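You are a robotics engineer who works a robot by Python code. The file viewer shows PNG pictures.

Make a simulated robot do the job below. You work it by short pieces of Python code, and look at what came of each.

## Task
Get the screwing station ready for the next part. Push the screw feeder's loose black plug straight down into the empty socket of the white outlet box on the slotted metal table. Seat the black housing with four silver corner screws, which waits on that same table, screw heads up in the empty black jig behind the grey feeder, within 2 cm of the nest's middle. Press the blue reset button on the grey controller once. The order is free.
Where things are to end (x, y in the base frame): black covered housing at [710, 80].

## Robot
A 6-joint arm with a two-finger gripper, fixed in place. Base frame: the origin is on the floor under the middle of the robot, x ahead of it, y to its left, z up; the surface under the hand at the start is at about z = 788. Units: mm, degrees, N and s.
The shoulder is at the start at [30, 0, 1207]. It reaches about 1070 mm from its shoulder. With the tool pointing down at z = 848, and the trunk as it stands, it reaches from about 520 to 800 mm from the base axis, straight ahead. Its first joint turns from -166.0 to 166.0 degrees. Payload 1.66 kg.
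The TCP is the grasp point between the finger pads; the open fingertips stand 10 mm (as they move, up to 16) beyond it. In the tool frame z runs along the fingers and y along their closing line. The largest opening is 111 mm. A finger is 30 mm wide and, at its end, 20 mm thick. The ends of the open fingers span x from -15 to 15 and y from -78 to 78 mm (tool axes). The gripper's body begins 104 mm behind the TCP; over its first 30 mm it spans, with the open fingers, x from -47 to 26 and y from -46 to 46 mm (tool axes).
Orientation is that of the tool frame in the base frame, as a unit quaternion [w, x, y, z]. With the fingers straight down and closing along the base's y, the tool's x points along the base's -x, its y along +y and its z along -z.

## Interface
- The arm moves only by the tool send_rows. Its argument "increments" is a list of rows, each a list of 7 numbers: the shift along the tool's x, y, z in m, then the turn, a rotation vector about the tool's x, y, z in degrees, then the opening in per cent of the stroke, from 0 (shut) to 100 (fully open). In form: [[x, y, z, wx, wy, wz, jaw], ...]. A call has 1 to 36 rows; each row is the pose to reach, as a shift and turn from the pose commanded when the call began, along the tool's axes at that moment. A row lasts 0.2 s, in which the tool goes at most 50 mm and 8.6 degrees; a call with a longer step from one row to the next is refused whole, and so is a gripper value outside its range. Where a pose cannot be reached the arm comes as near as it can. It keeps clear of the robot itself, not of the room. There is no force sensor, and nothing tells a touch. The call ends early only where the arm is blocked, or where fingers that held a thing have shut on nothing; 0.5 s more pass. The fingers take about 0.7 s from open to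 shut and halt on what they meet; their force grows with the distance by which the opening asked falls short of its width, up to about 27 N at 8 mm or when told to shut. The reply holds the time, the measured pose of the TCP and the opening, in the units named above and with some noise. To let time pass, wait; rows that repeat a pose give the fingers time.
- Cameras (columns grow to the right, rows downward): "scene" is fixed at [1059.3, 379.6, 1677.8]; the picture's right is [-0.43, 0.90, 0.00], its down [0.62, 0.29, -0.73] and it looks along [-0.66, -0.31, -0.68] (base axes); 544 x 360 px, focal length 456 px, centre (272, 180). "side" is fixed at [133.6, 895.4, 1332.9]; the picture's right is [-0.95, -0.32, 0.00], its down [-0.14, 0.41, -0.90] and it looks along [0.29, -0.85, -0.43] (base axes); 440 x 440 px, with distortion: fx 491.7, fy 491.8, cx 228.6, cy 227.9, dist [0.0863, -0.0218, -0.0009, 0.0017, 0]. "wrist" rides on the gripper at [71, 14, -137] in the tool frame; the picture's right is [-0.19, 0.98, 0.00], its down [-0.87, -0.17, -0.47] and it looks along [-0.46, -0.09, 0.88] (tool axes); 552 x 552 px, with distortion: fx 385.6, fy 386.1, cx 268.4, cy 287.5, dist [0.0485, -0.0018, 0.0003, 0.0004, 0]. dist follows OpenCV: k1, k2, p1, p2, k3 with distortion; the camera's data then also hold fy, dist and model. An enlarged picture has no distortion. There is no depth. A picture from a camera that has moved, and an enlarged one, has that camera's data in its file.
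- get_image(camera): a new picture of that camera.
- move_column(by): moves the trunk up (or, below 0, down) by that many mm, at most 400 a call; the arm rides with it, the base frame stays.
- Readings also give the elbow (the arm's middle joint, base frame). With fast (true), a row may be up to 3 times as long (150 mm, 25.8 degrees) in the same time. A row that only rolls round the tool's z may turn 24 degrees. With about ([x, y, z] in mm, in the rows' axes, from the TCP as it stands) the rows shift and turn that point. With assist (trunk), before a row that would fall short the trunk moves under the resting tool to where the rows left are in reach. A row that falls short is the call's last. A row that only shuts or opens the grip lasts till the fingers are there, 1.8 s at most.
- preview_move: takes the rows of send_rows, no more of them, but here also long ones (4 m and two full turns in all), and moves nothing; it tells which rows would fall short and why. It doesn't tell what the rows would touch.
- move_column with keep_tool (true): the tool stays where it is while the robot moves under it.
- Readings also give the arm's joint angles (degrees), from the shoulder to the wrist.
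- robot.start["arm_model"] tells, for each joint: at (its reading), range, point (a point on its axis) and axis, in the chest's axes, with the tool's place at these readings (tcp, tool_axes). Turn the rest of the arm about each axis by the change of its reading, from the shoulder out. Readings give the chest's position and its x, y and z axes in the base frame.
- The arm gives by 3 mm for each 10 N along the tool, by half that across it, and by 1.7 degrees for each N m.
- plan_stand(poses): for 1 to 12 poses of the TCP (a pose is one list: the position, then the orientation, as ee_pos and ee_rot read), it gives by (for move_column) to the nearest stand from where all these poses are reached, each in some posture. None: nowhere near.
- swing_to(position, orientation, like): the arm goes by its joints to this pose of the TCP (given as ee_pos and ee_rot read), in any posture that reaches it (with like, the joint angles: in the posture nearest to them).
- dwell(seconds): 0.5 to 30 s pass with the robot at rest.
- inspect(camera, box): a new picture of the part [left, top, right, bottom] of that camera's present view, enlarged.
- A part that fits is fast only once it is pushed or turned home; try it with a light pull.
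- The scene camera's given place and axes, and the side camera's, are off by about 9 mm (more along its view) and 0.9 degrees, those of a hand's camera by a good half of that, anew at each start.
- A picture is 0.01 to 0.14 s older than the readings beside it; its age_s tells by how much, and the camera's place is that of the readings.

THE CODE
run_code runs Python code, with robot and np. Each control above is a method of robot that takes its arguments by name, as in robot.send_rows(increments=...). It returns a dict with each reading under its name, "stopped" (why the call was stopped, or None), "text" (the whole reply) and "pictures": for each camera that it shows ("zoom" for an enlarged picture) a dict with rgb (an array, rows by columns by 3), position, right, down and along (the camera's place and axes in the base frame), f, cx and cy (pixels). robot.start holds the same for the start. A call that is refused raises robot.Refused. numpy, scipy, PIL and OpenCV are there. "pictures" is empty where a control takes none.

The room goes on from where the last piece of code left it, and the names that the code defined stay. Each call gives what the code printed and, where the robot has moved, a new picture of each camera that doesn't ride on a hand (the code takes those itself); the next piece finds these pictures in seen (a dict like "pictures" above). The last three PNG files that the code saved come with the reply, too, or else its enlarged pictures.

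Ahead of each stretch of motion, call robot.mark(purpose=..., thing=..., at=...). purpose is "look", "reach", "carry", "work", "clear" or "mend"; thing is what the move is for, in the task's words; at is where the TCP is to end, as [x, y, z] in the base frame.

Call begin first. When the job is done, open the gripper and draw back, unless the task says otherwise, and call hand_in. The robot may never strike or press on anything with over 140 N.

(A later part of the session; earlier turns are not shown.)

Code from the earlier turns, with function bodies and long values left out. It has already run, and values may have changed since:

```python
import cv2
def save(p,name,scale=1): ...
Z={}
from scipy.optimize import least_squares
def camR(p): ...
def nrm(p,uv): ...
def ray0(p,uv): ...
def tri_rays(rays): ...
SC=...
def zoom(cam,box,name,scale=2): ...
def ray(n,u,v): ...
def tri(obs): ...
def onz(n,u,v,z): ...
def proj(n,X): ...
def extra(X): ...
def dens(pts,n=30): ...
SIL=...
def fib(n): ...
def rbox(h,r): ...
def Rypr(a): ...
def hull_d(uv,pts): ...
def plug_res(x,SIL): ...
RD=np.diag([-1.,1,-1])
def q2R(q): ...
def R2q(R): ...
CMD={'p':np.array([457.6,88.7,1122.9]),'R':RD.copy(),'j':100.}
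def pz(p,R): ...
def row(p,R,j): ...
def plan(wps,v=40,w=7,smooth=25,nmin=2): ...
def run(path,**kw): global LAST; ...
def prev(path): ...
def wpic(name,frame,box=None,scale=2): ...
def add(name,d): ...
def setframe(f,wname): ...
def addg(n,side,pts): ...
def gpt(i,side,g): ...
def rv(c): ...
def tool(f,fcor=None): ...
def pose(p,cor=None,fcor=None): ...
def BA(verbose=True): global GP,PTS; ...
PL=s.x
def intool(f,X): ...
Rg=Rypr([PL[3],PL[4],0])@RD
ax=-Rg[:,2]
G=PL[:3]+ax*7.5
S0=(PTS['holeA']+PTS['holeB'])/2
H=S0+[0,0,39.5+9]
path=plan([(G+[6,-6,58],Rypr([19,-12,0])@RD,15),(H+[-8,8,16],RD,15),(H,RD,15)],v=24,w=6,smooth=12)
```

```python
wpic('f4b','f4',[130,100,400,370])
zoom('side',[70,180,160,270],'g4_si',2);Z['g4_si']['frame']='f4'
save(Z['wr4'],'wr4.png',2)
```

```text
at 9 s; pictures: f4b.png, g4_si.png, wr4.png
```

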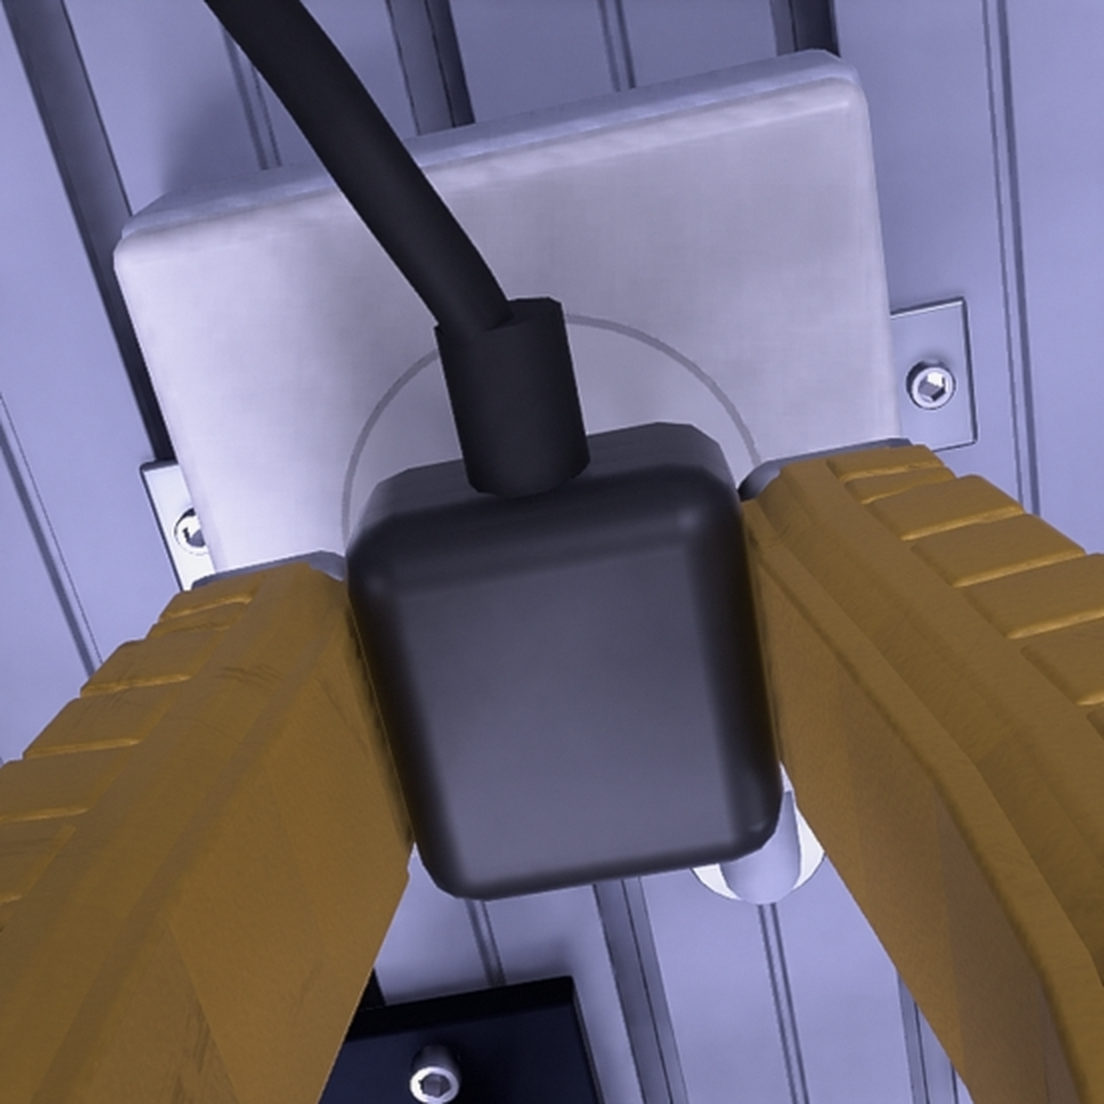

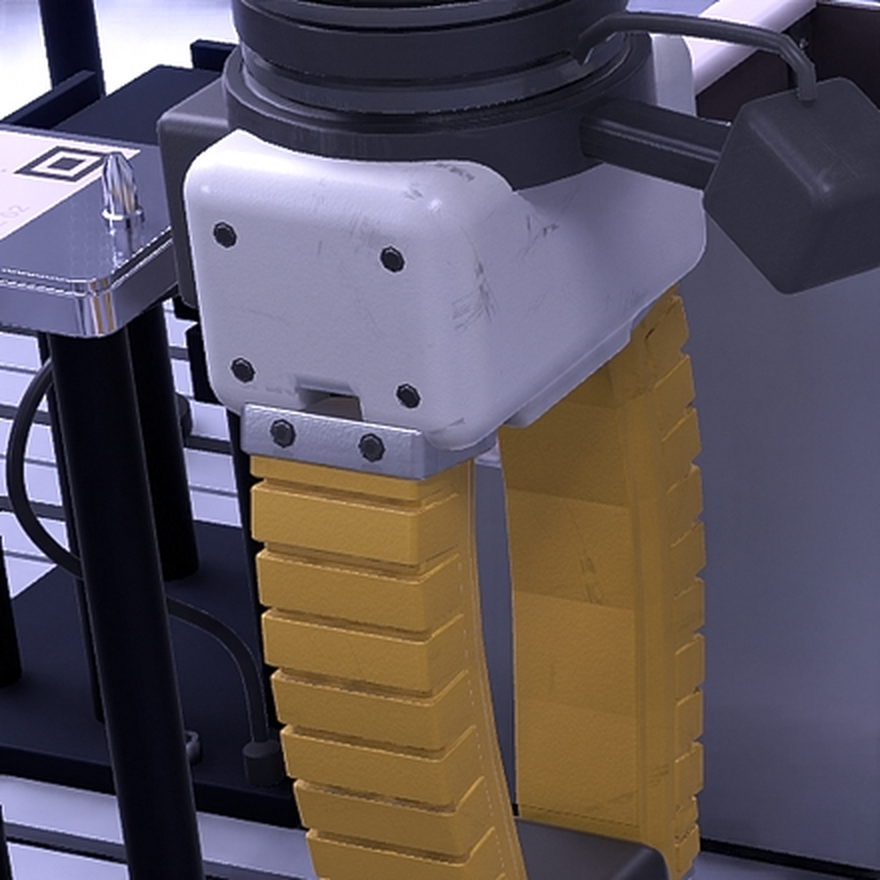

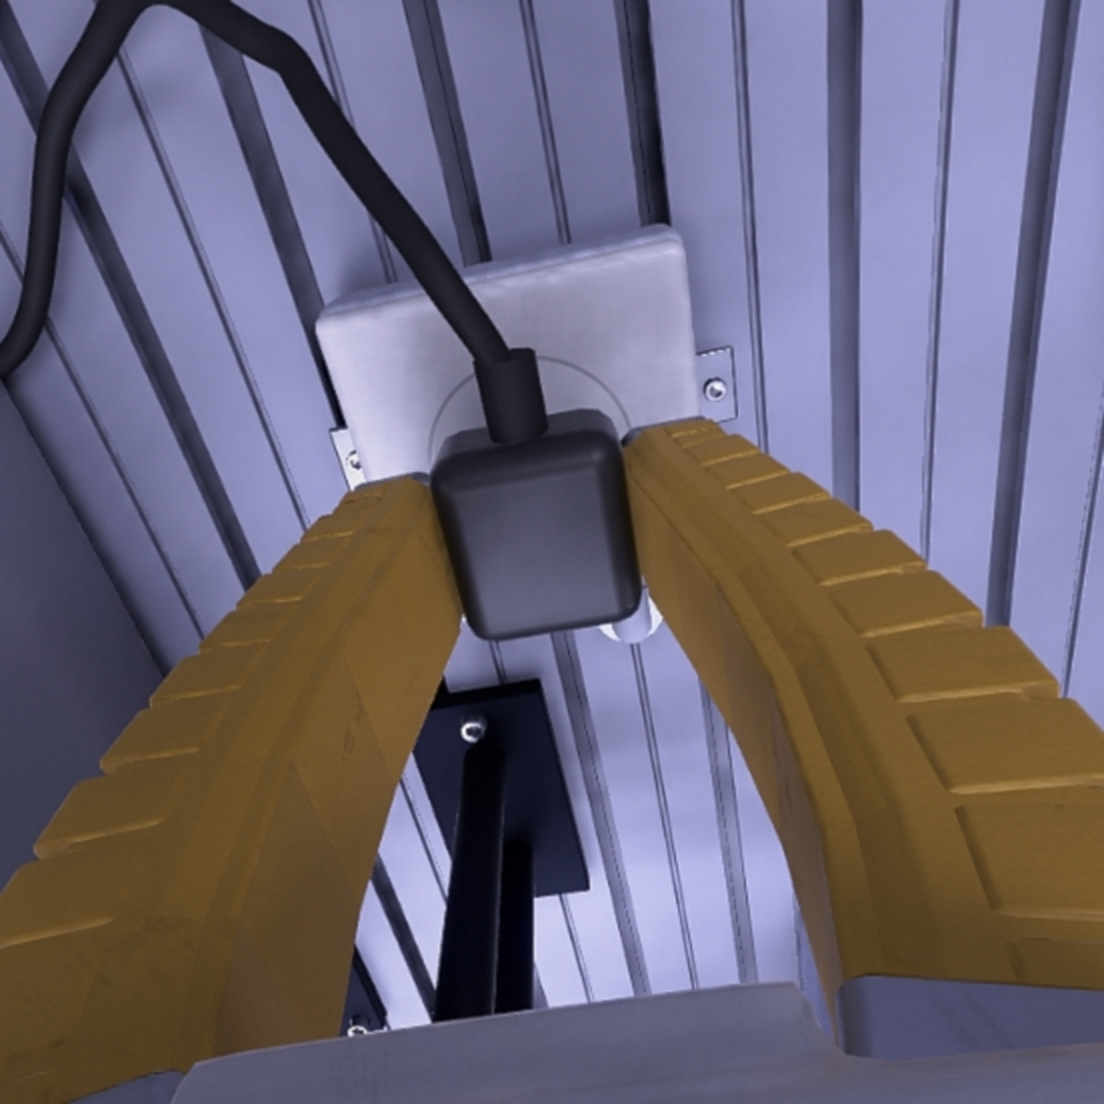

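```python
add('f4b',{'tabB':(933,387),'tabA':(195,536),'cals':(435,1082)})
add('p4_si',{'holeA':(599,678),'holeB':(520,762),'cals':(87,550)})
add('p4_sc',{'tabB':(791,665),'holeA':(482.5,455.5),'holeB':(585,496.5)})
addg('g4_si',1,[(224,234),(392,259),(242,370),(408,396)])
BA(['holeA','holeB','tabA','tabB','dot','hs4','blue'])
SIL4={'f4a':[(600,345),(680,331),(730,335),(768,360),(795,420),(832,640),(866,885),(859,940),(835,968),(780,990),(600,1016),(440,1044),(385,1044),(350,1028),(327,998),(268,775),(215,545),(235,470),(262,422),(305,401),(370,389)],
'p4_sc':[(528,206),(570,219),(660,255),(685,272),(692,295),(630,470),(615,491),(595,496),(530,472),(455,440),(435,424),(429,400),(435,355),(465,288),(500,220)],
'p4_si':[(510,283),(600,303),(690,321),(720,340),(731,375),(734,412),(690,527),(650,567),(615,598),(590,606),(560,602)]}
PIN=np.array([[0,-9.5,-30.3],[0,9.5,-30.3]])
def res4(x):
    xx=np.r_[x[:6],x[12:]];x0=np.r_[x[6:12],x[12:]]
    pins=PIN@Rypr(x[3:6]).T+x[:3]; pins0=PIN@Rypr(x0[3:6]).T+x0[:3]
    return np.r_[plug_res(xx,SIL4),plug_res(x0,SIL),((proj('p4_si',pins)-[[587,616],[507,700]])*[2,.3]).ravel(),
      ((proj('p2_sc',pins0)-[[473,506],[578,507]])*[2,.3]).ravel(),((proj('p2_si',pins0[1])-[408,830])*[1,.3]).ravel()]
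s=least_squares(res4,np.r_[H-[0,0,7.5],0,0,0,PL],loss='soft_l1');print(s.x,np.abs(s.fun).mean(),s.fun[-10:])
x4=s.x
pins=PIN@Rypr(x4[3:6]).T+x4[:3]
print(pins-[PTS['holeA'],PTS['holeB']], intool('f4',x4[:3]), tool('f4')[0]-CMD['p'])
```

```text
cost 42.57677182646792 GP [  15.36   43.5  -142.92 -118.79] [0.06 0.24 2.08 2.09]
scene [-2.51 -5.35 -8.59  0.6  -0.72 -0.06] +- [2.14 2.08 2.13 0.11 0.14 0.11]
side [-1.16  3.26 -2.05 -0.71 -0.3  -0.13] +- [2.24 2.13 1.66 0.11 0.15 0.09]
wrist [-0.29  3.06 10.42 -0.16 -0.14  0.79] +- [0.47 1.12 1.84 0.12 0.12 0.15]
f0 [ 0.13 -0.39 -0.48  0.03 -0.02 -0.03]
f1 [ 0.01 -0.19  0.14  0.05 -0.02 -0.01]
f2 [ 0.    0.35 -0.01 -0.11  0.03 -0.09]
f3 [-0.06 -0.29  0.33 -0.04 -0.03  0.07]
f4 [-0.08  0.65 -0.04 -0.08 -0.03 -0.02]
g_sc [0.6 0.4 0.1 0.3]
g_si [0.2 0.6 0.1 0.3]
g1_sc [0.8 0.7 0.9 0.5]
g1_si [0.6 0.7 0.3 1.1]
g2_si [0.2 0.1 0.3 0.7]
g2_sc [0.5 0.  2.3 0.8]
g4_si [0.3 0.3 0.6 0.3]
holeA [550.24 241.23 828.31] +- [0.57 0.58 2.17] [0.1, 0.5, 1.1, 0.3, 0.1, 0.3, 0.7, 0.5]
holeB [550.19 260.3  828.38] +- [0.57 0.58 2.16] [0.4, 0.2, 0.4, 0.6, 0.0, 0.7, 0.6]
dot [730.84  50.58 930.63] +- [0.82 0.81 2.32] [0.6, 0.7, 0.4]
hs4 [408.89 415.   877.87] +- [0.67 0.71 2.06] [0.7, 0.4, 0.1]
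blue [ 454.95 -372.75  820.75] +- [1.74 1.53 2.84] [0.1, 0.1]
tabB [550.07 300.95 802.05] +- [0.6  0.63 2.14] [0.5, 0.1, 0.6, 0.1, 0.8, 0.2]
ft1 [539.22   7.72 953.99] +- [0.73 0.6  2.29] [4.8, 2.8, 0.5, 1.0]
tabA [550.02 200.61 801.95] +- [0.64 0.6  2.2 ] [1.0, 1.2, 0.7]
[549.32 252.72 868.72  -1.    -0.55   0.14 476.66 327.65 826.87  24.33 -17.4    0.38  19.9   17.9   11.65   5.75] 1.1248309285227753 [ 3.34  0.59 -0.74  0.19 -0.05 -0.03 -0.52  0.1   0.3   0.06]
[[-0.79  2.06 10.09]
 [-0.41  1.99 10.07]] [0.98 0.41 8.87] [0.3  1.19 0.03]
at 9 s; pictures: none, as the robot has not moved
```

```python
Ri=Rypr([0.9,0.3,0])@RD
pin_t=intool('f4',pins.mean(0))
tgt=CMD['p']+[0.6,-2.0,-6.3]+CMD['R']@pin_t-Ri@pin_t
robot.mark(purpose='work',thing="screw feeder's black plug",at=[550,250,846])
r=run(plan([(tgt,Ri,15)],v=6,nmin=3))
wpic('wr5','f5');setframe('f5','wr5')
wpic('f5b','f5',[130,100,400,370])
zoom('scene',[300,275,355,335],'p5_sc',2)
zoom('side',[90,245,163,318],'p5_si',2.5)
```

```text
time_s: 10.2
ee_pos: [551.4, 247.9, 871.5]
ee_rot: [-0.001, -0.007, 1.0, 0.0]
gripper_width: 32.1
joint angles: [-25.5, 42.3, 0.0, 139.3, 0.0, 90.1, 24.7]
elbow: [258.9, 104.5, 1383.0]
joints allow a turn about the tool's z of: [140.0, -190.0]
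trunk travel left (down, up): [-105.0, 485.0]
chest position: [-0.4, 0.0, 1106.6]
chest axes: [[1.0, 0.0, 0.0], [0.0, 1.0, -0.0001], [0.0, 0.0001, 1.0]]
cmd [550.79 249.16 871.27] err [ 0.61 -1.26  0.23] [ 0.   -0.19 -0.1 ]
cam-derived [ 0.9  -0.56 -0.21] [ 0.01 -0.34 -0.11] read [ 0.61 -1.26  0.23] [ 0.   -0.19 -0.1 ]
at 10 s; pictures: scene, side, f5b.png, p5_sc.png, p5_si.png
```

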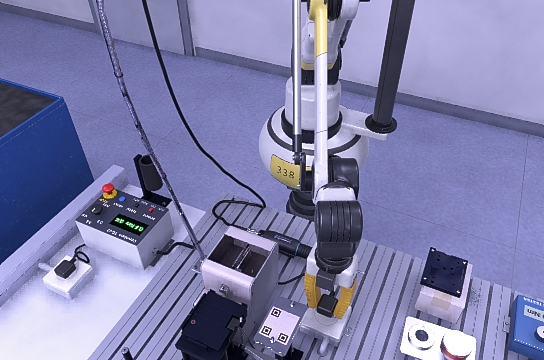

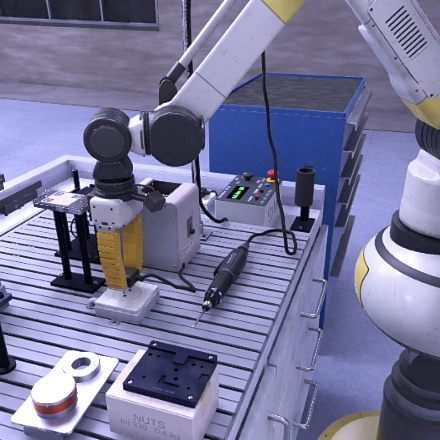

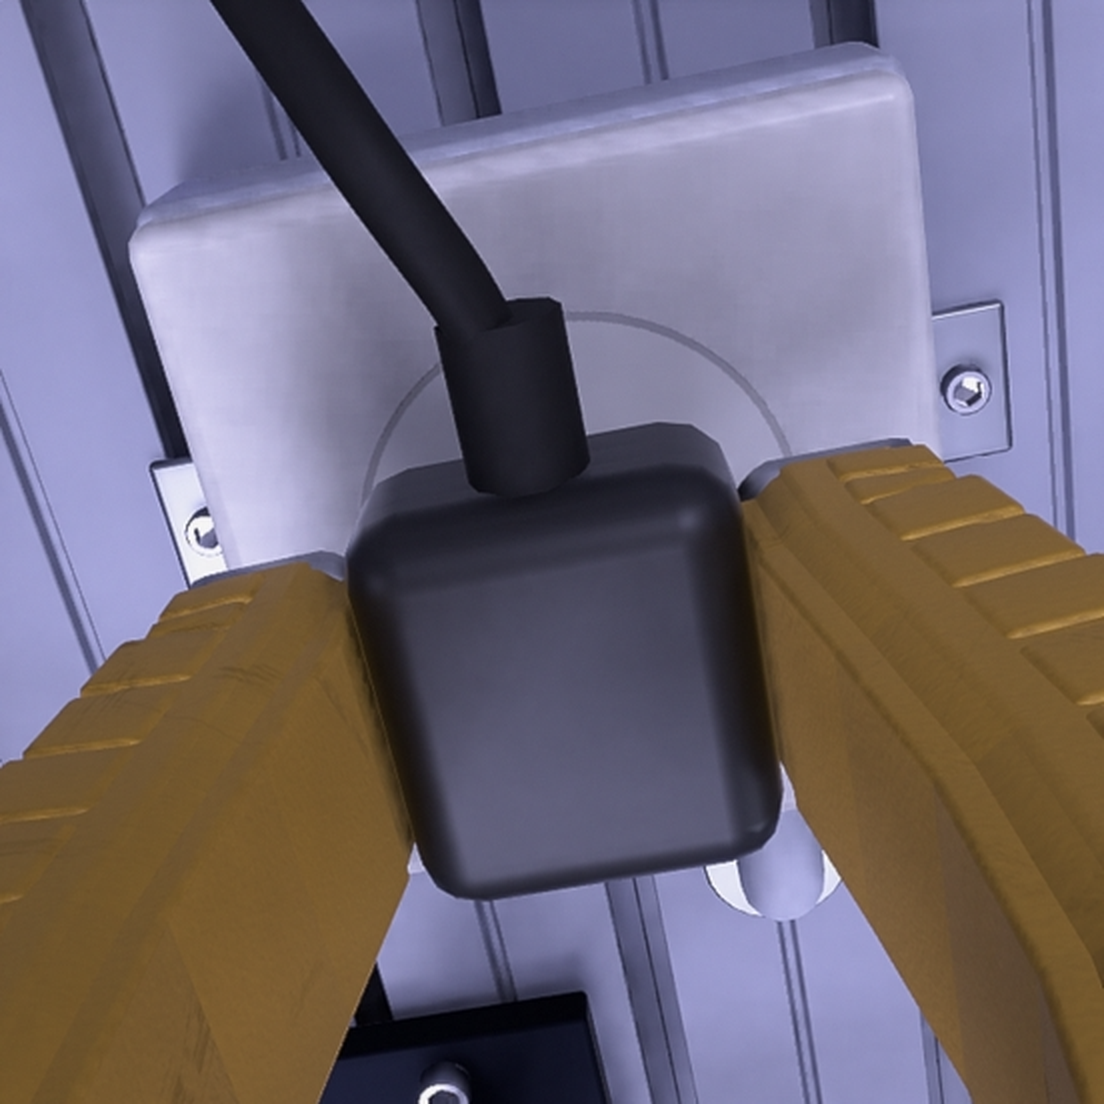

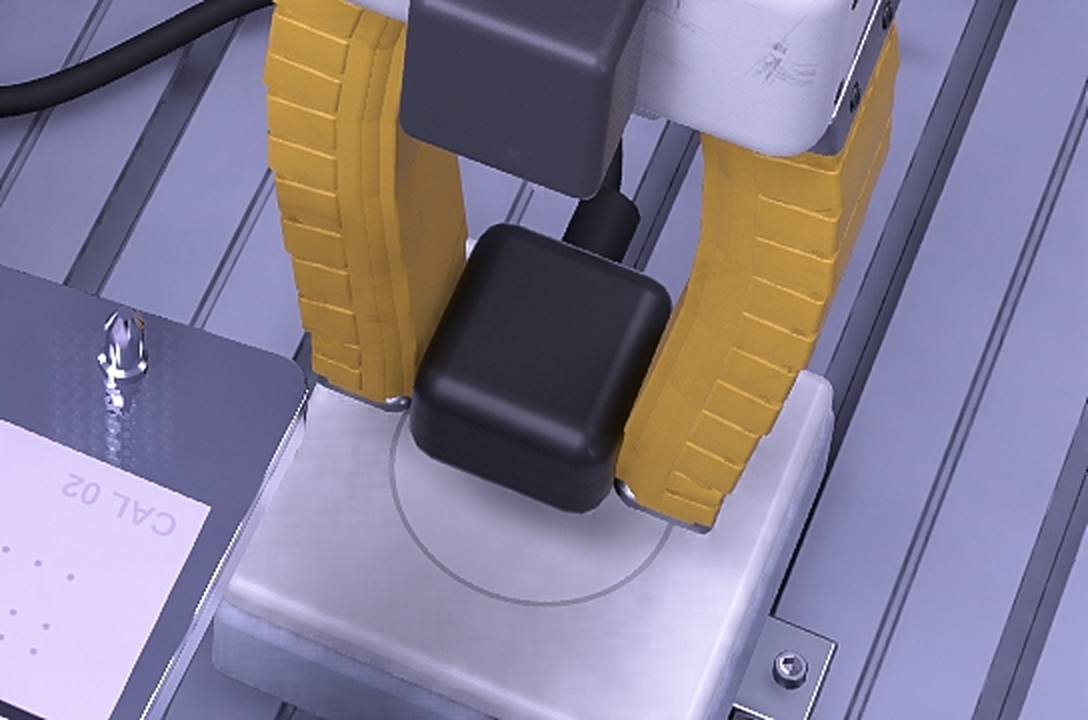

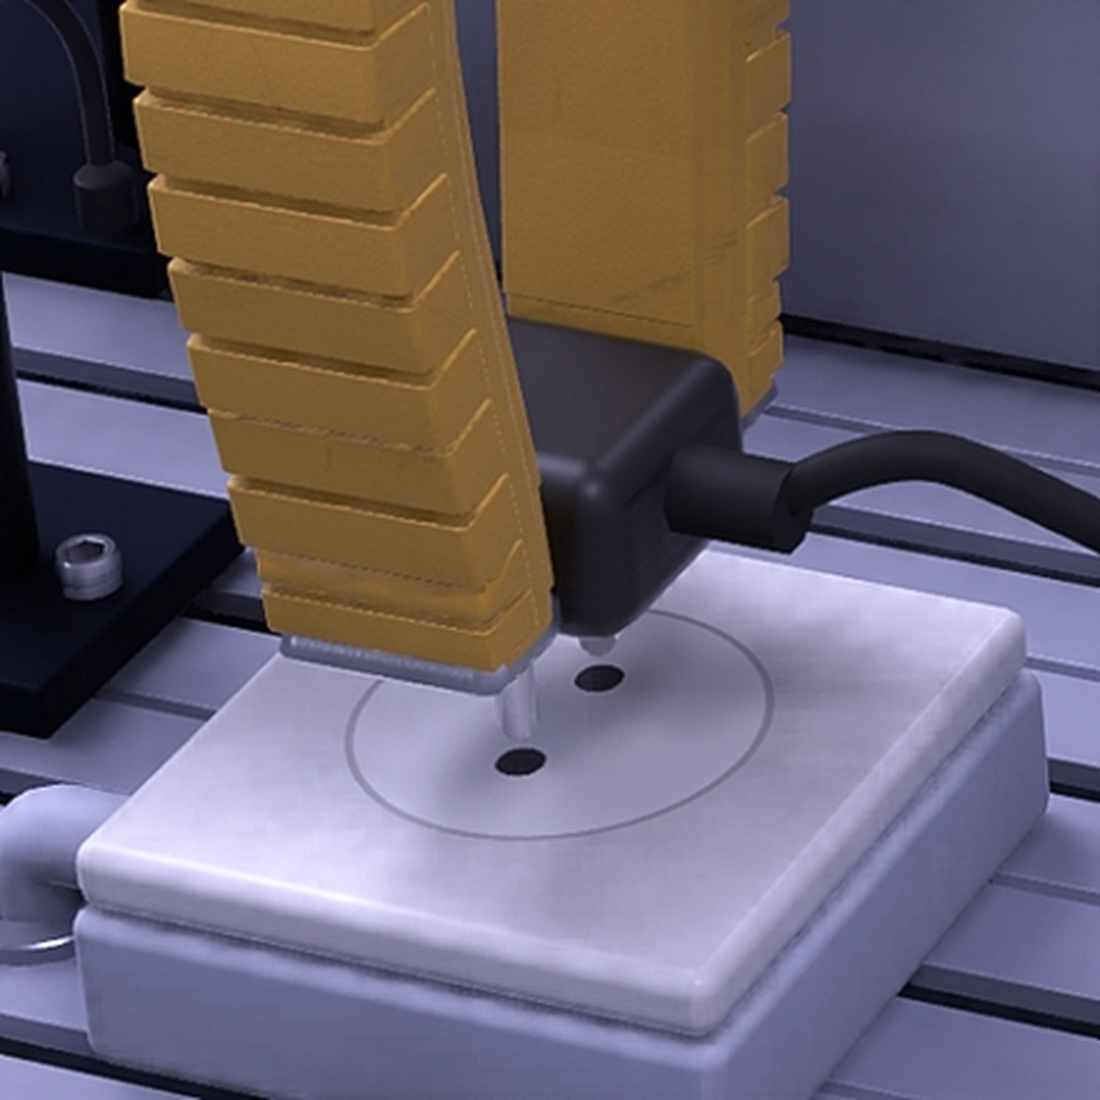

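```python
add('f5b',{'tabB':(967,391),'tabA':(207,535),'cals':(443,1099)})
BA(['holeA','holeB'])
t4,R4=tool('f4');PT=(R4.T@(x4[:3]-t4),R4.T@Rypr(x4[3:6]))
t5,R5=tool('f5');c5=t5+R5@PT[0];Rp5=R5@PT[1]
pins=PIN@Rp5.T+c5
print(pins-[PTS['holeA'],PTS['holeB']],t5-CMD['p'],proj('p5_si',pins))
SIL5={'p5_sc':[(505,223),(550,238),(640,271),(663,286),(671,310),(612,484),(598,506),(578,512),(512,489),(437,458),(418,442),(411,418),(416,372),(445,306),(480,237)]}
Z['f5a']=dict(Z['f4a'],frame='f5');SC['f5a']=2;SIL5['f5a']=SIL4['f4a']
def res5(x):
    pins=PIN@Rypr(x[3:6]).T+x[:3]
    return np.r_[plug_res(np.r_[x,x4[12:]],SIL5),((proj('p5_si',pins)-[[597,644],[518,729]])*[2,1]).ravel(),x[4:6]/.7]
s=least_squares(res5,np.r_[c5,0,0,0],loss='soft_l1');print(s.x,s.fun[-6:]);print(PIN@Rypr(s.x[3:6]).T+s.x[:3]-[PTS['holeA'],PTS['holeB']])
```

```text
cost 44.10152850333379 GP [  15.37   43.52 -143.42 -119.29] [0.06 0.24 1.92 1.92]
scene [-2.65 -5.08 -8.92  0.64 -0.72 -0.05] +- [2.09 2.04 2.13 0.1  0.14 0.1 ]
side [-1.39  2.96 -2.35 -0.7  -0.27 -0.17] +- [2.13 2.   1.66 0.11 0.15 0.08]
wrist [-0.23  3.26  9.93 -0.14 -0.17  0.8 ] +- [0.47 1.02 1.7  0.11 0.11 0.14]
f0 [ 0.13 -0.43 -0.52  0.02 -0.01 -0.02]
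f1 [-0.05 -0.26  0.1   0.04 -0.01 -0.01]
f2 [ 0.02  0.35 -0.1  -0.12  0.04 -0.08]
f3 [-0.05 -0.32  0.26 -0.03 -0.02  0.08]
f4 [-0.14  0.51 -0.26 -0.09 -0.03 -0.  ]
f5 [ 0.08  0.18  0.51  0.02 -0.03 -0.04]
g_sc [0.6 0.4 0.1 0.3]
g_si [0.2 0.6 0.1 0.2]
g1_sc [0.7 0.7 0.9 0.5]
g1_si [0.6 0.7 0.2 1.1]
g2_si [0.3 0.1 0.3 0.7]
g2_sc [0.5 0.  2.3 0.8]
g4_si [0.4 0.3 0.6 0.3]
holeA [550.03 241.09 828.6 ] +- [0.5  0.53 1.97] [0.1, 0.5, 1.0, 0.3, 0.1, 0.3, 0.8, 0.5]
holeB [549.98 260.16 828.66] +- [0.49 0.54 1.96] [0.4, 0.2, 0.4, 0.6, 0.0, 0.7, 0.6]
ft1 [539.03   7.6  954.38] +- [0.7  0.58 2.11] [4.8, 2.7, 0.5, 1.0]
[[ 0.56 -1.16  4.19]
 [ 0.69 -1.23  4.22]] [ 0.58 -0.42  0.52] [[596.34 643.18]
 [516.79 725.76]]
[550.36 249.22 863.14  -0.16  -0.24   0.43] [ 0.32 -0.43 -0.36 -3.09 -0.34  0.61]
[[ 0.43 -1.14  4.17]
 [ 0.53 -1.21  4.25]]
at 10 s; pictures: none, as the robot has not moved
```

```python
c=CMD['p'].copy()
r=run([(c+[-0.3,0.9,-1],Ri,15),(c+[-0.3,0.9,-3],Ri,15),(c+[-0.3,0.9,-5.5],Ri,15),(c+[-0.3,0.9,-8],Ri,15),(c+[-0.3,0.9,-10],Ri,15)])
wpic('wr6','f6');setframe('f6','wr6')
wpic('f6b','f6',[130,100,400,370])
zoom('scene',[300,275,355,335],'p6_sc',2)
zoom('side',[90,245,163,318],'p6_si',2.5)
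```

```text
time_s: 11.4
ee_pos: [550.3, 249.5, 864.0]
ee_rot: [0.0, -0.007, 1.0, -0.001]
gripper_width: 32.1
joint angles: [-25.7, 43.4, 0.0, 140.3, 0.0, 90.1, 24.9]
elbow: [261.7, 112.9, 1378.1]
joints allow a turn about the tool's z of: [140.0, -190.0]
trunk travel left (down, up): [-105.0, 485.0]
chest position: [-0.6, -0.1, 1106.7]
chest axes: [[1.0, 0.0, 0.0002], [0.0, 1.0, 0.0], [-0.0002, 0.0, 1.0]]
cmd [550.49 250.06 861.27] err [-0.19 -0.56  2.73] [-0.11 -0.3  -0.1 ]
cam-derived [ 0.06 -0.66  1.46] [-0.15 -0.29 -0.2 ] read [-0.19 -0.56  2.73] [-0.11 -0.3  -0.1 ]
at 11 s; pictures: scene, side, f6b.png, p6_sc.png, p6_si.png
```

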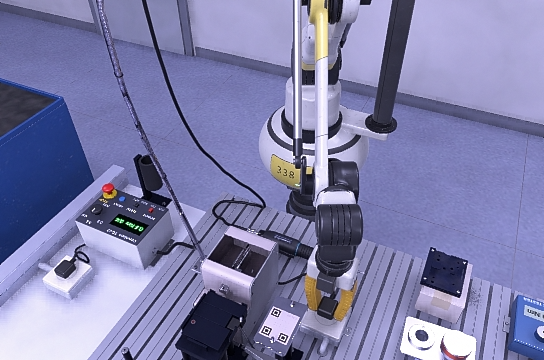

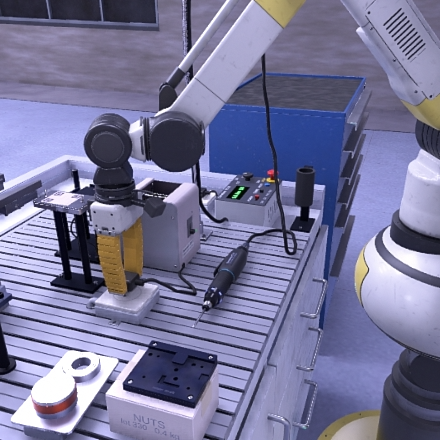

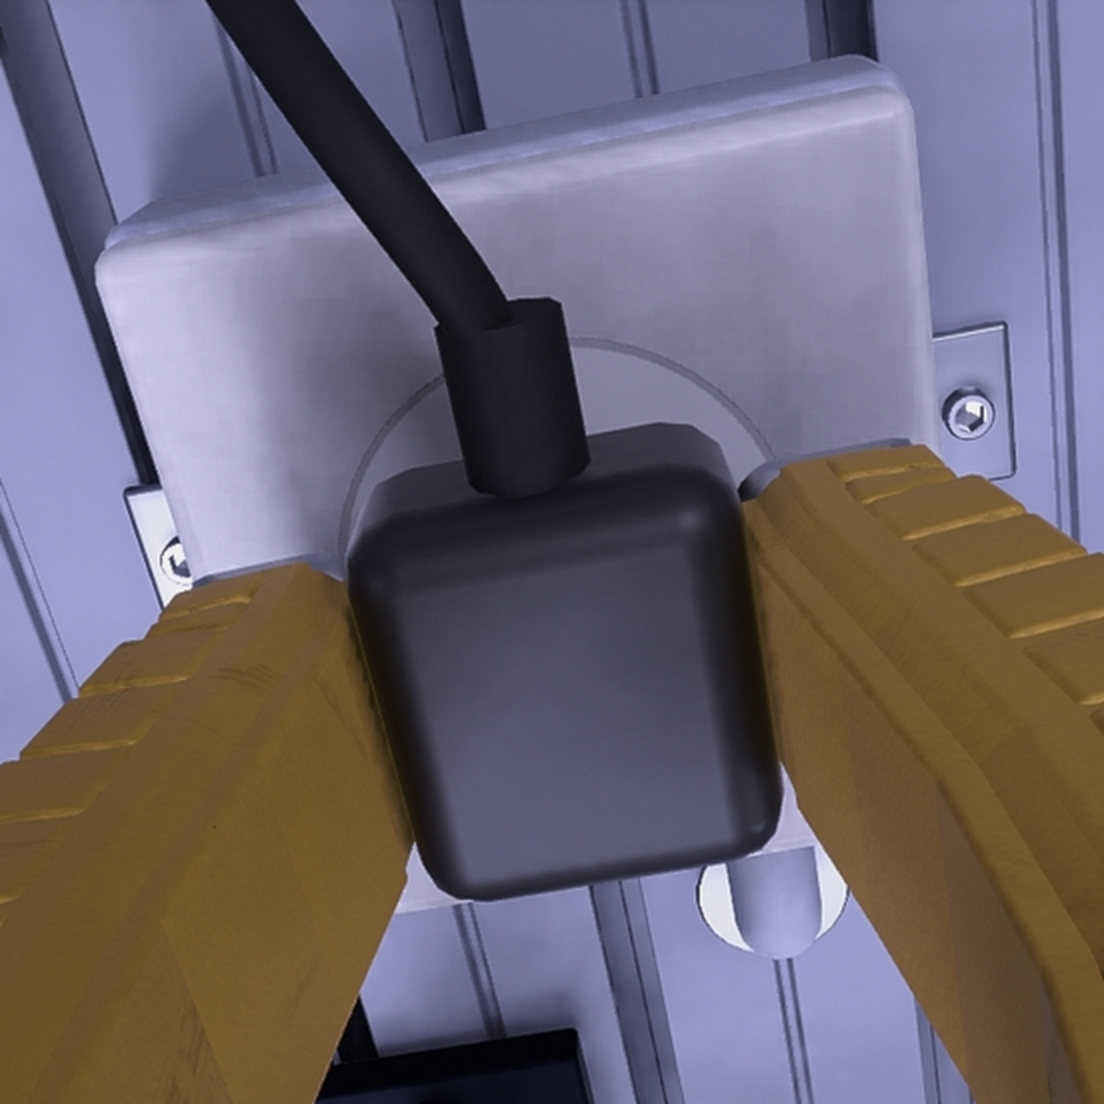

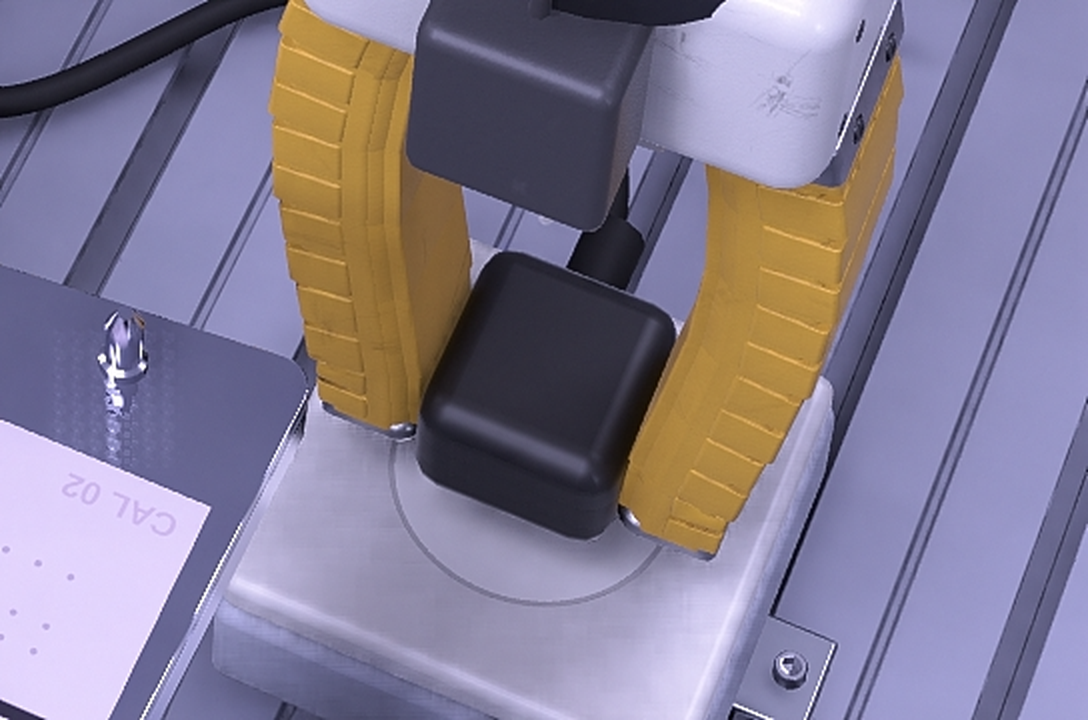

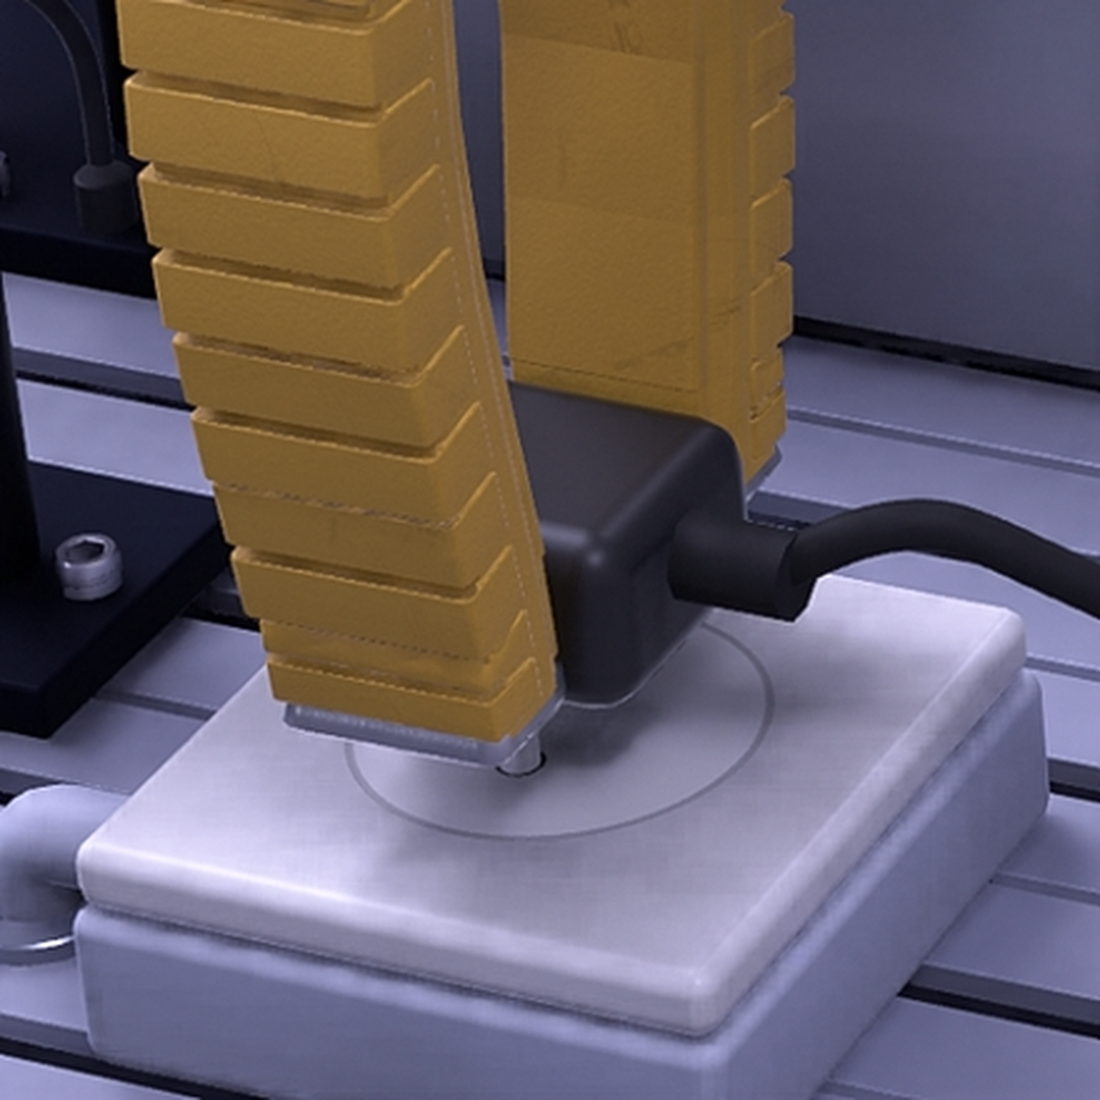

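```python
c=CMD['p'].copy()
path=plan([([c[0]-.2,c[1]+.2,841.5],Ri,15)],v=4)
r=run(path)
wpic('wr7','f7');setframe('f7','wr7')
wpic('f7b','f7',[130,100,400,370])
zoom('scene',[300,275,355,335],'p7_sc',2)
zoom('side',[90,245,163,318],'p7_si',2.5)
```

```text
time_s: 13.9
ee_pos: [550.6, 250.3, 846.4]
ee_rot: [0.0, -0.007, 1.0, -0.002]
gripper_width: 37.9
joint angles: [-25.7, 45.4, 0.0, 142.1, -0.2, 90.2, 24.9]
elbow: [268.7, 114.7, 1369.3]
joints allow a turn about the tool's z of: [140.0, -190.0]
trunk travel left (down, up): [-105.0, 485.0]
chest position: [-0.8, -0.1, 1106.6]
chest axes: [[1.0, 0.0, 0.0004], [0.0, 1.0, 0.0], [-0.0004, 0.0, 1.0]]
cmd [550.29 250.26 841.5 ] err [0.31 0.04 4.9 ] [-0.22 -0.3  -0.1 ]
cam-derived [ 0.97 -0.49  6.59] [-0.26 -0.24 -0.09] read [0.31 0.04 4.9 ] [-0.22 -0.3  -0.1 ]
at 14 s; pictures: scene, side, f7b.png, p7_sc.png, p7_si.png
```

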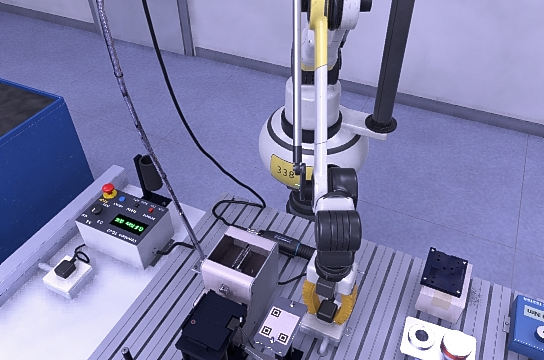

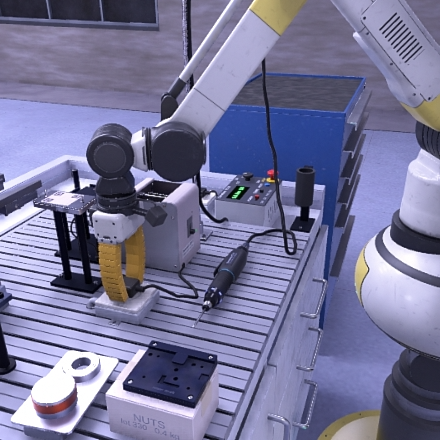

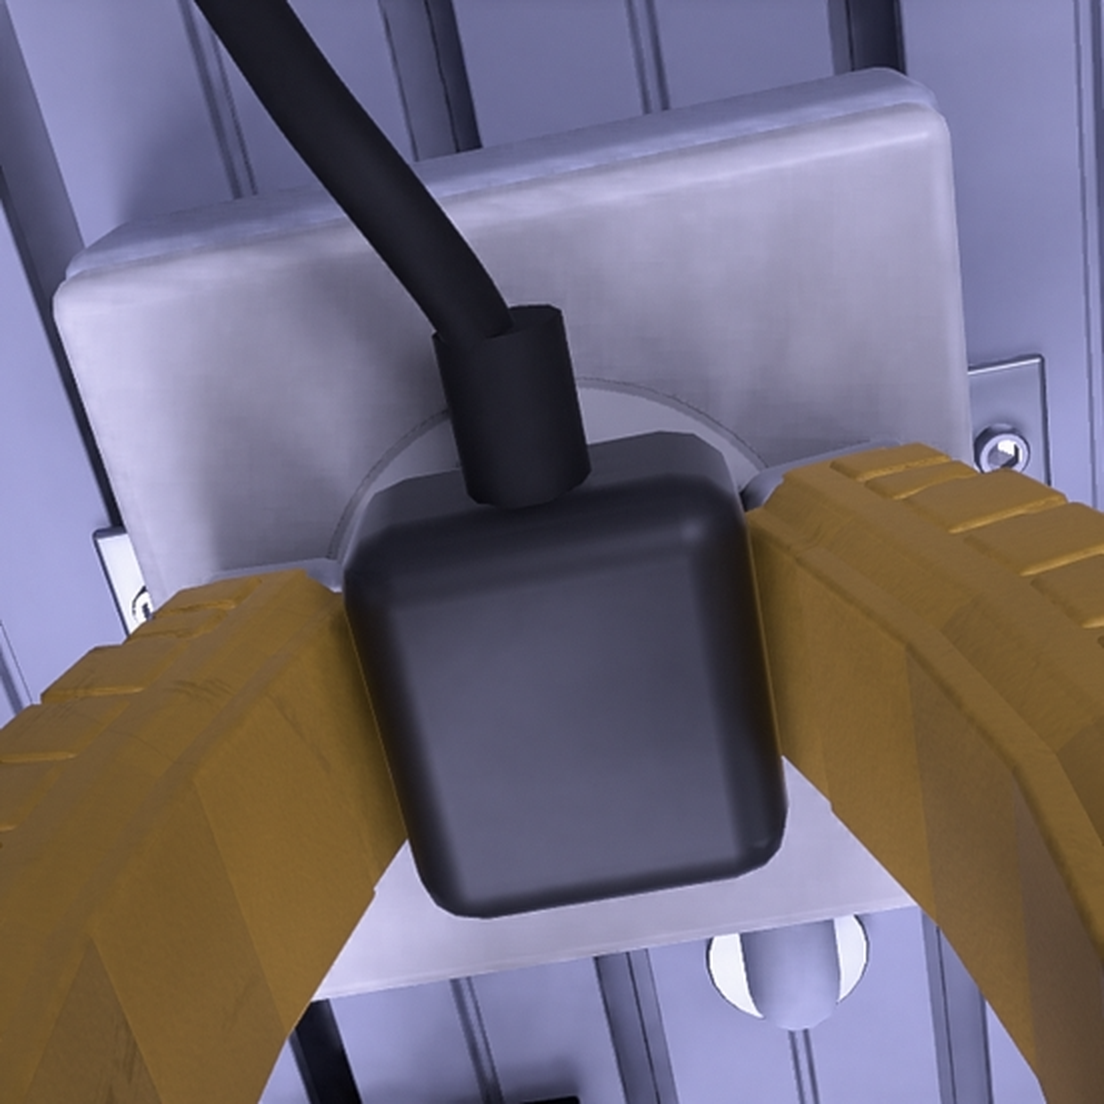

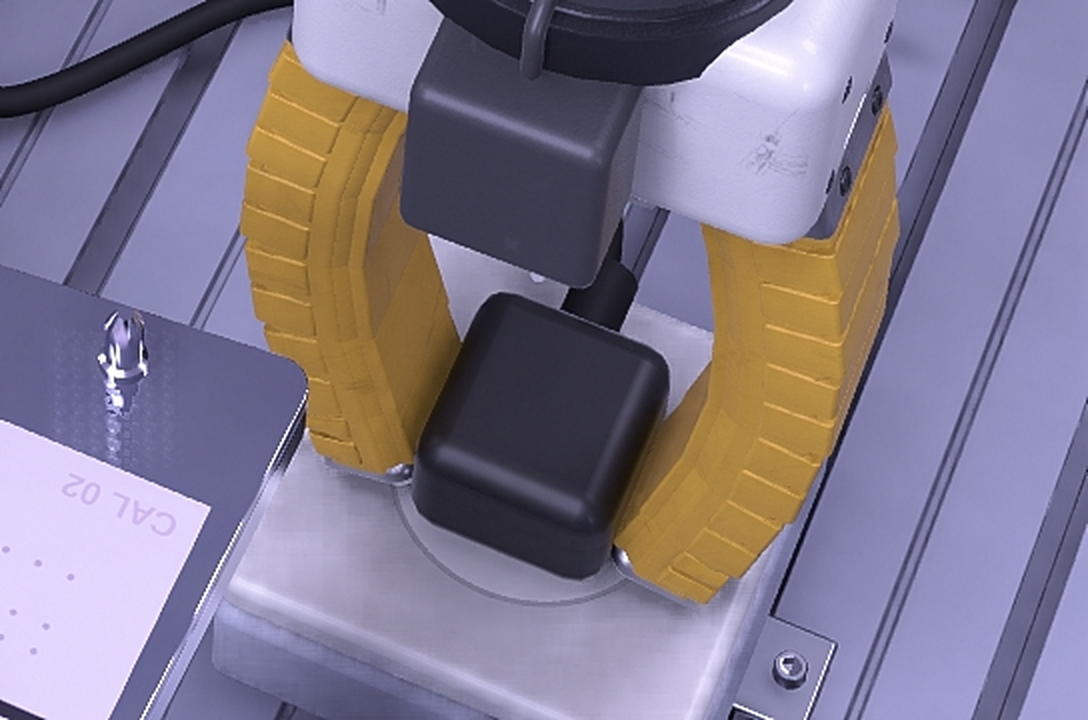

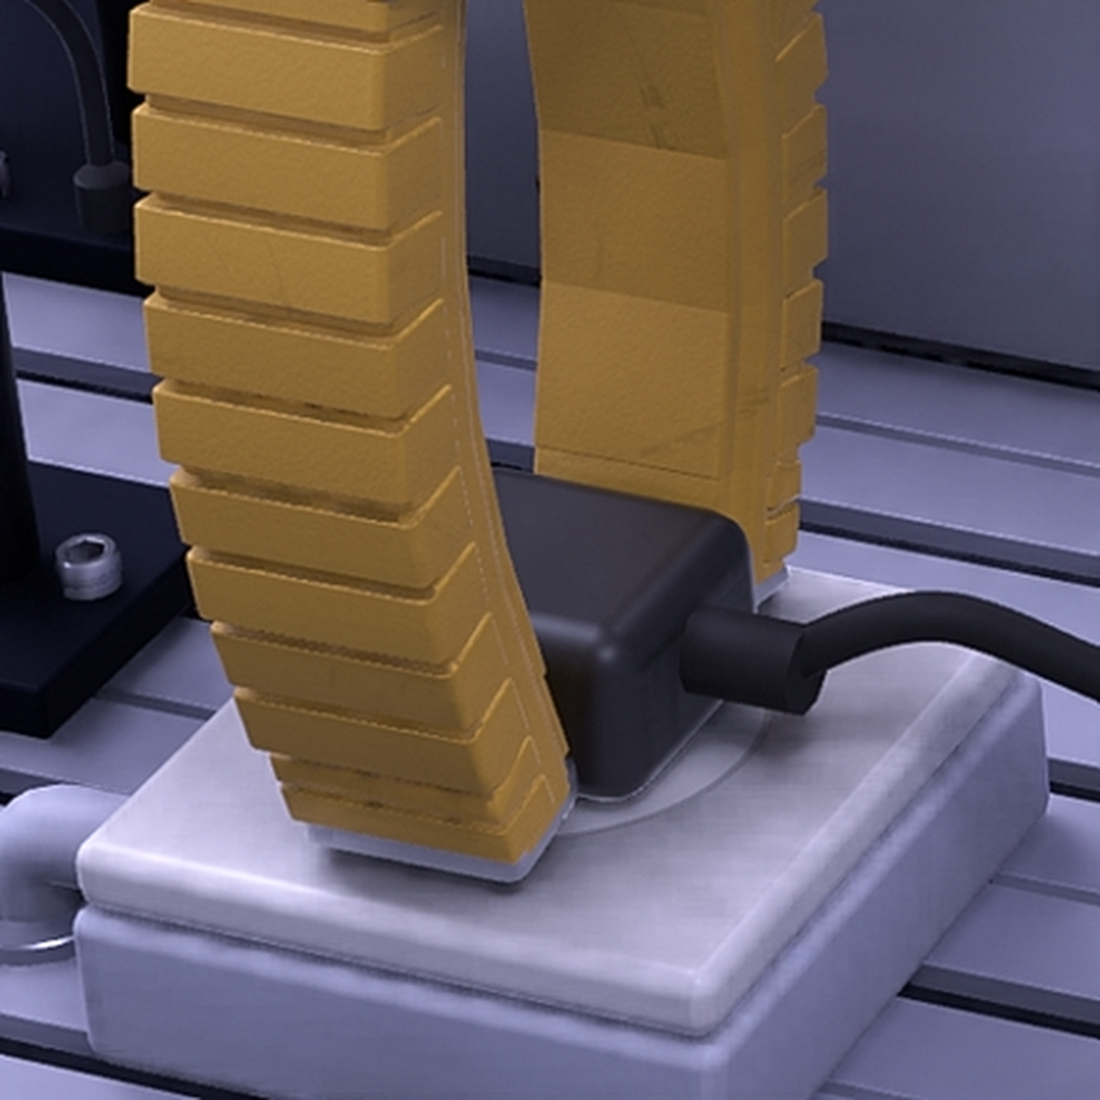

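```python
SIL7={'p7_sc':[(504,293),(550,308),(640,342),(661,356),(668,380),(611,550),(598,572),(580,578),(514,555),(438,524),(420,508),(413,485),(418,438),(448,372),(481,305)],
'p7_si':[(520,471),(620,492),(710,510),(738,526),(750,560),(753,600),(715,707),(675,748),(637,790),(610,800),(582,796)]}
def fitplug(S,x0):
    s=least_squares(lambda x:np.r_[plug_res(np.r_[x,x4[12:]],S),x[3:6]/.7],x0,loss='soft_l1');print(s.x,np.abs(s.fun).mean(),'gap',s.x[2]-x4[14]-PTS['holeA'][2]);return s.x
fitplug(SIL7,[550,250,841,0,0,0])
zoom('side',[185,170,235,220],'o_si',2)
```

```text
[549.74 250.95 841.65   0.19  -1.34  -0.08] 1.1029114277627003 gap 1.3910374460842831
at 14 s; pictures: o_si.png
```

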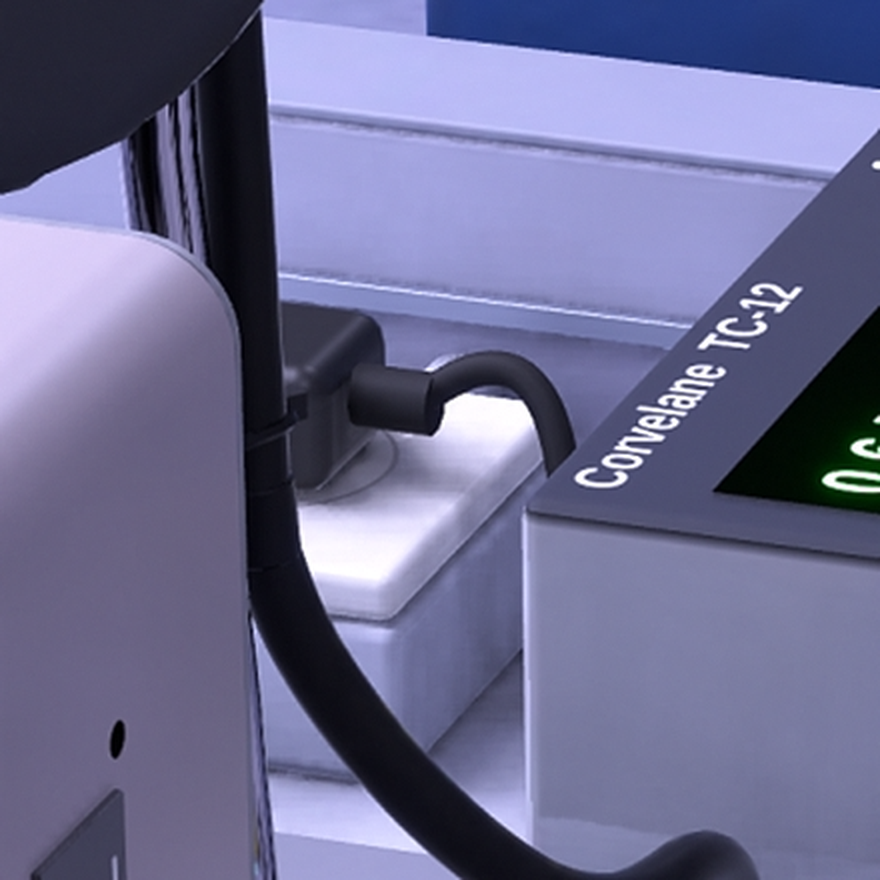

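```python
print(tri([('p7_si',318,843),('p7_sc',697,603)]))
c=CMD['p'].copy()
r=run(plan([(c+[0,0,-5],Ri,15)],v=3))
wpic('wr8','f8');setframe('f8','wr8')
zoom('scene',[300,275,355,335],'p8_sc',2)
zoom('side',[90,245,163,318],'p8_si',2.5)
def shift(a,b,box,m=40):
    s=SC[a];A=cv2.resize(np.asarray(Z[a]['rgb']).astype(np.uint8),None,fx=s,fy=s,interpolation=cv2.INTER_CUBIC);B=cv2.resize(np.asarray(Z[b]['rgb']).astype(np.uint8),None,fx=s,fy=s,interpolation=cv2.INTER_CUBIC)
    l,t,r_,b_=box;M=cv2.matchTemplate(B[t-m:b_+m,l-m:r_+m],A[t:b_,l:r_],cv2.TM_CCOEFF_NORMED);j,i=np.unravel_index(M.argmax(),M.shape);return i-m,j-m,round(float(M.max()),3)
print(shift('p7_si','p8_si',(590,540,745,700)),shift('p7_sc','p8_sc',(450,400,620,550)))
```

```text
(array([562.24, 285.02, 830.64]), [0.05, 0.05])
time_s: 14.8
ee_pos: [551.6, 250.9, 845.2]
ee_rot: [-0.002, -0.007, 1.0, -0.002]
gripper_width: 40.8
joint angles: [-25.7, 45.9, 0.0, 142.3, 0.0, 90.4, 24.8]
elbow: [270.5, 117.4, 1364.4]
joints allow a turn about the tool's z of: [140.0, -190.0]
trunk travel left (down, up): [-105.0, 485.0]
chest position: [-0.5, -0.2, 1106.8]
chest axes: [[1.0, 0.0, 0.0009], [0.0, 1.0, 0.0004], [-0.0009, -0.0004, 1.0]]
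cmd [550.29 250.26 836.5 ] err [1.31 0.64 8.7 ] [-0.23 -0.07 -0.1 ]
cam-derived [-0.21 -0.15  8.51] [-0.13 -0.04 -0.06] read [1.31 0.64 8.7 ] [-0.23 -0.07 -0.1 ]
(np.int64(-1), np.int64(6), 0.993) (np.int64(-2), np.int64(4), 0.991)
at 15 s; pictures: scene, side, wr8.png, p8_sc.png, p8_si.png
```

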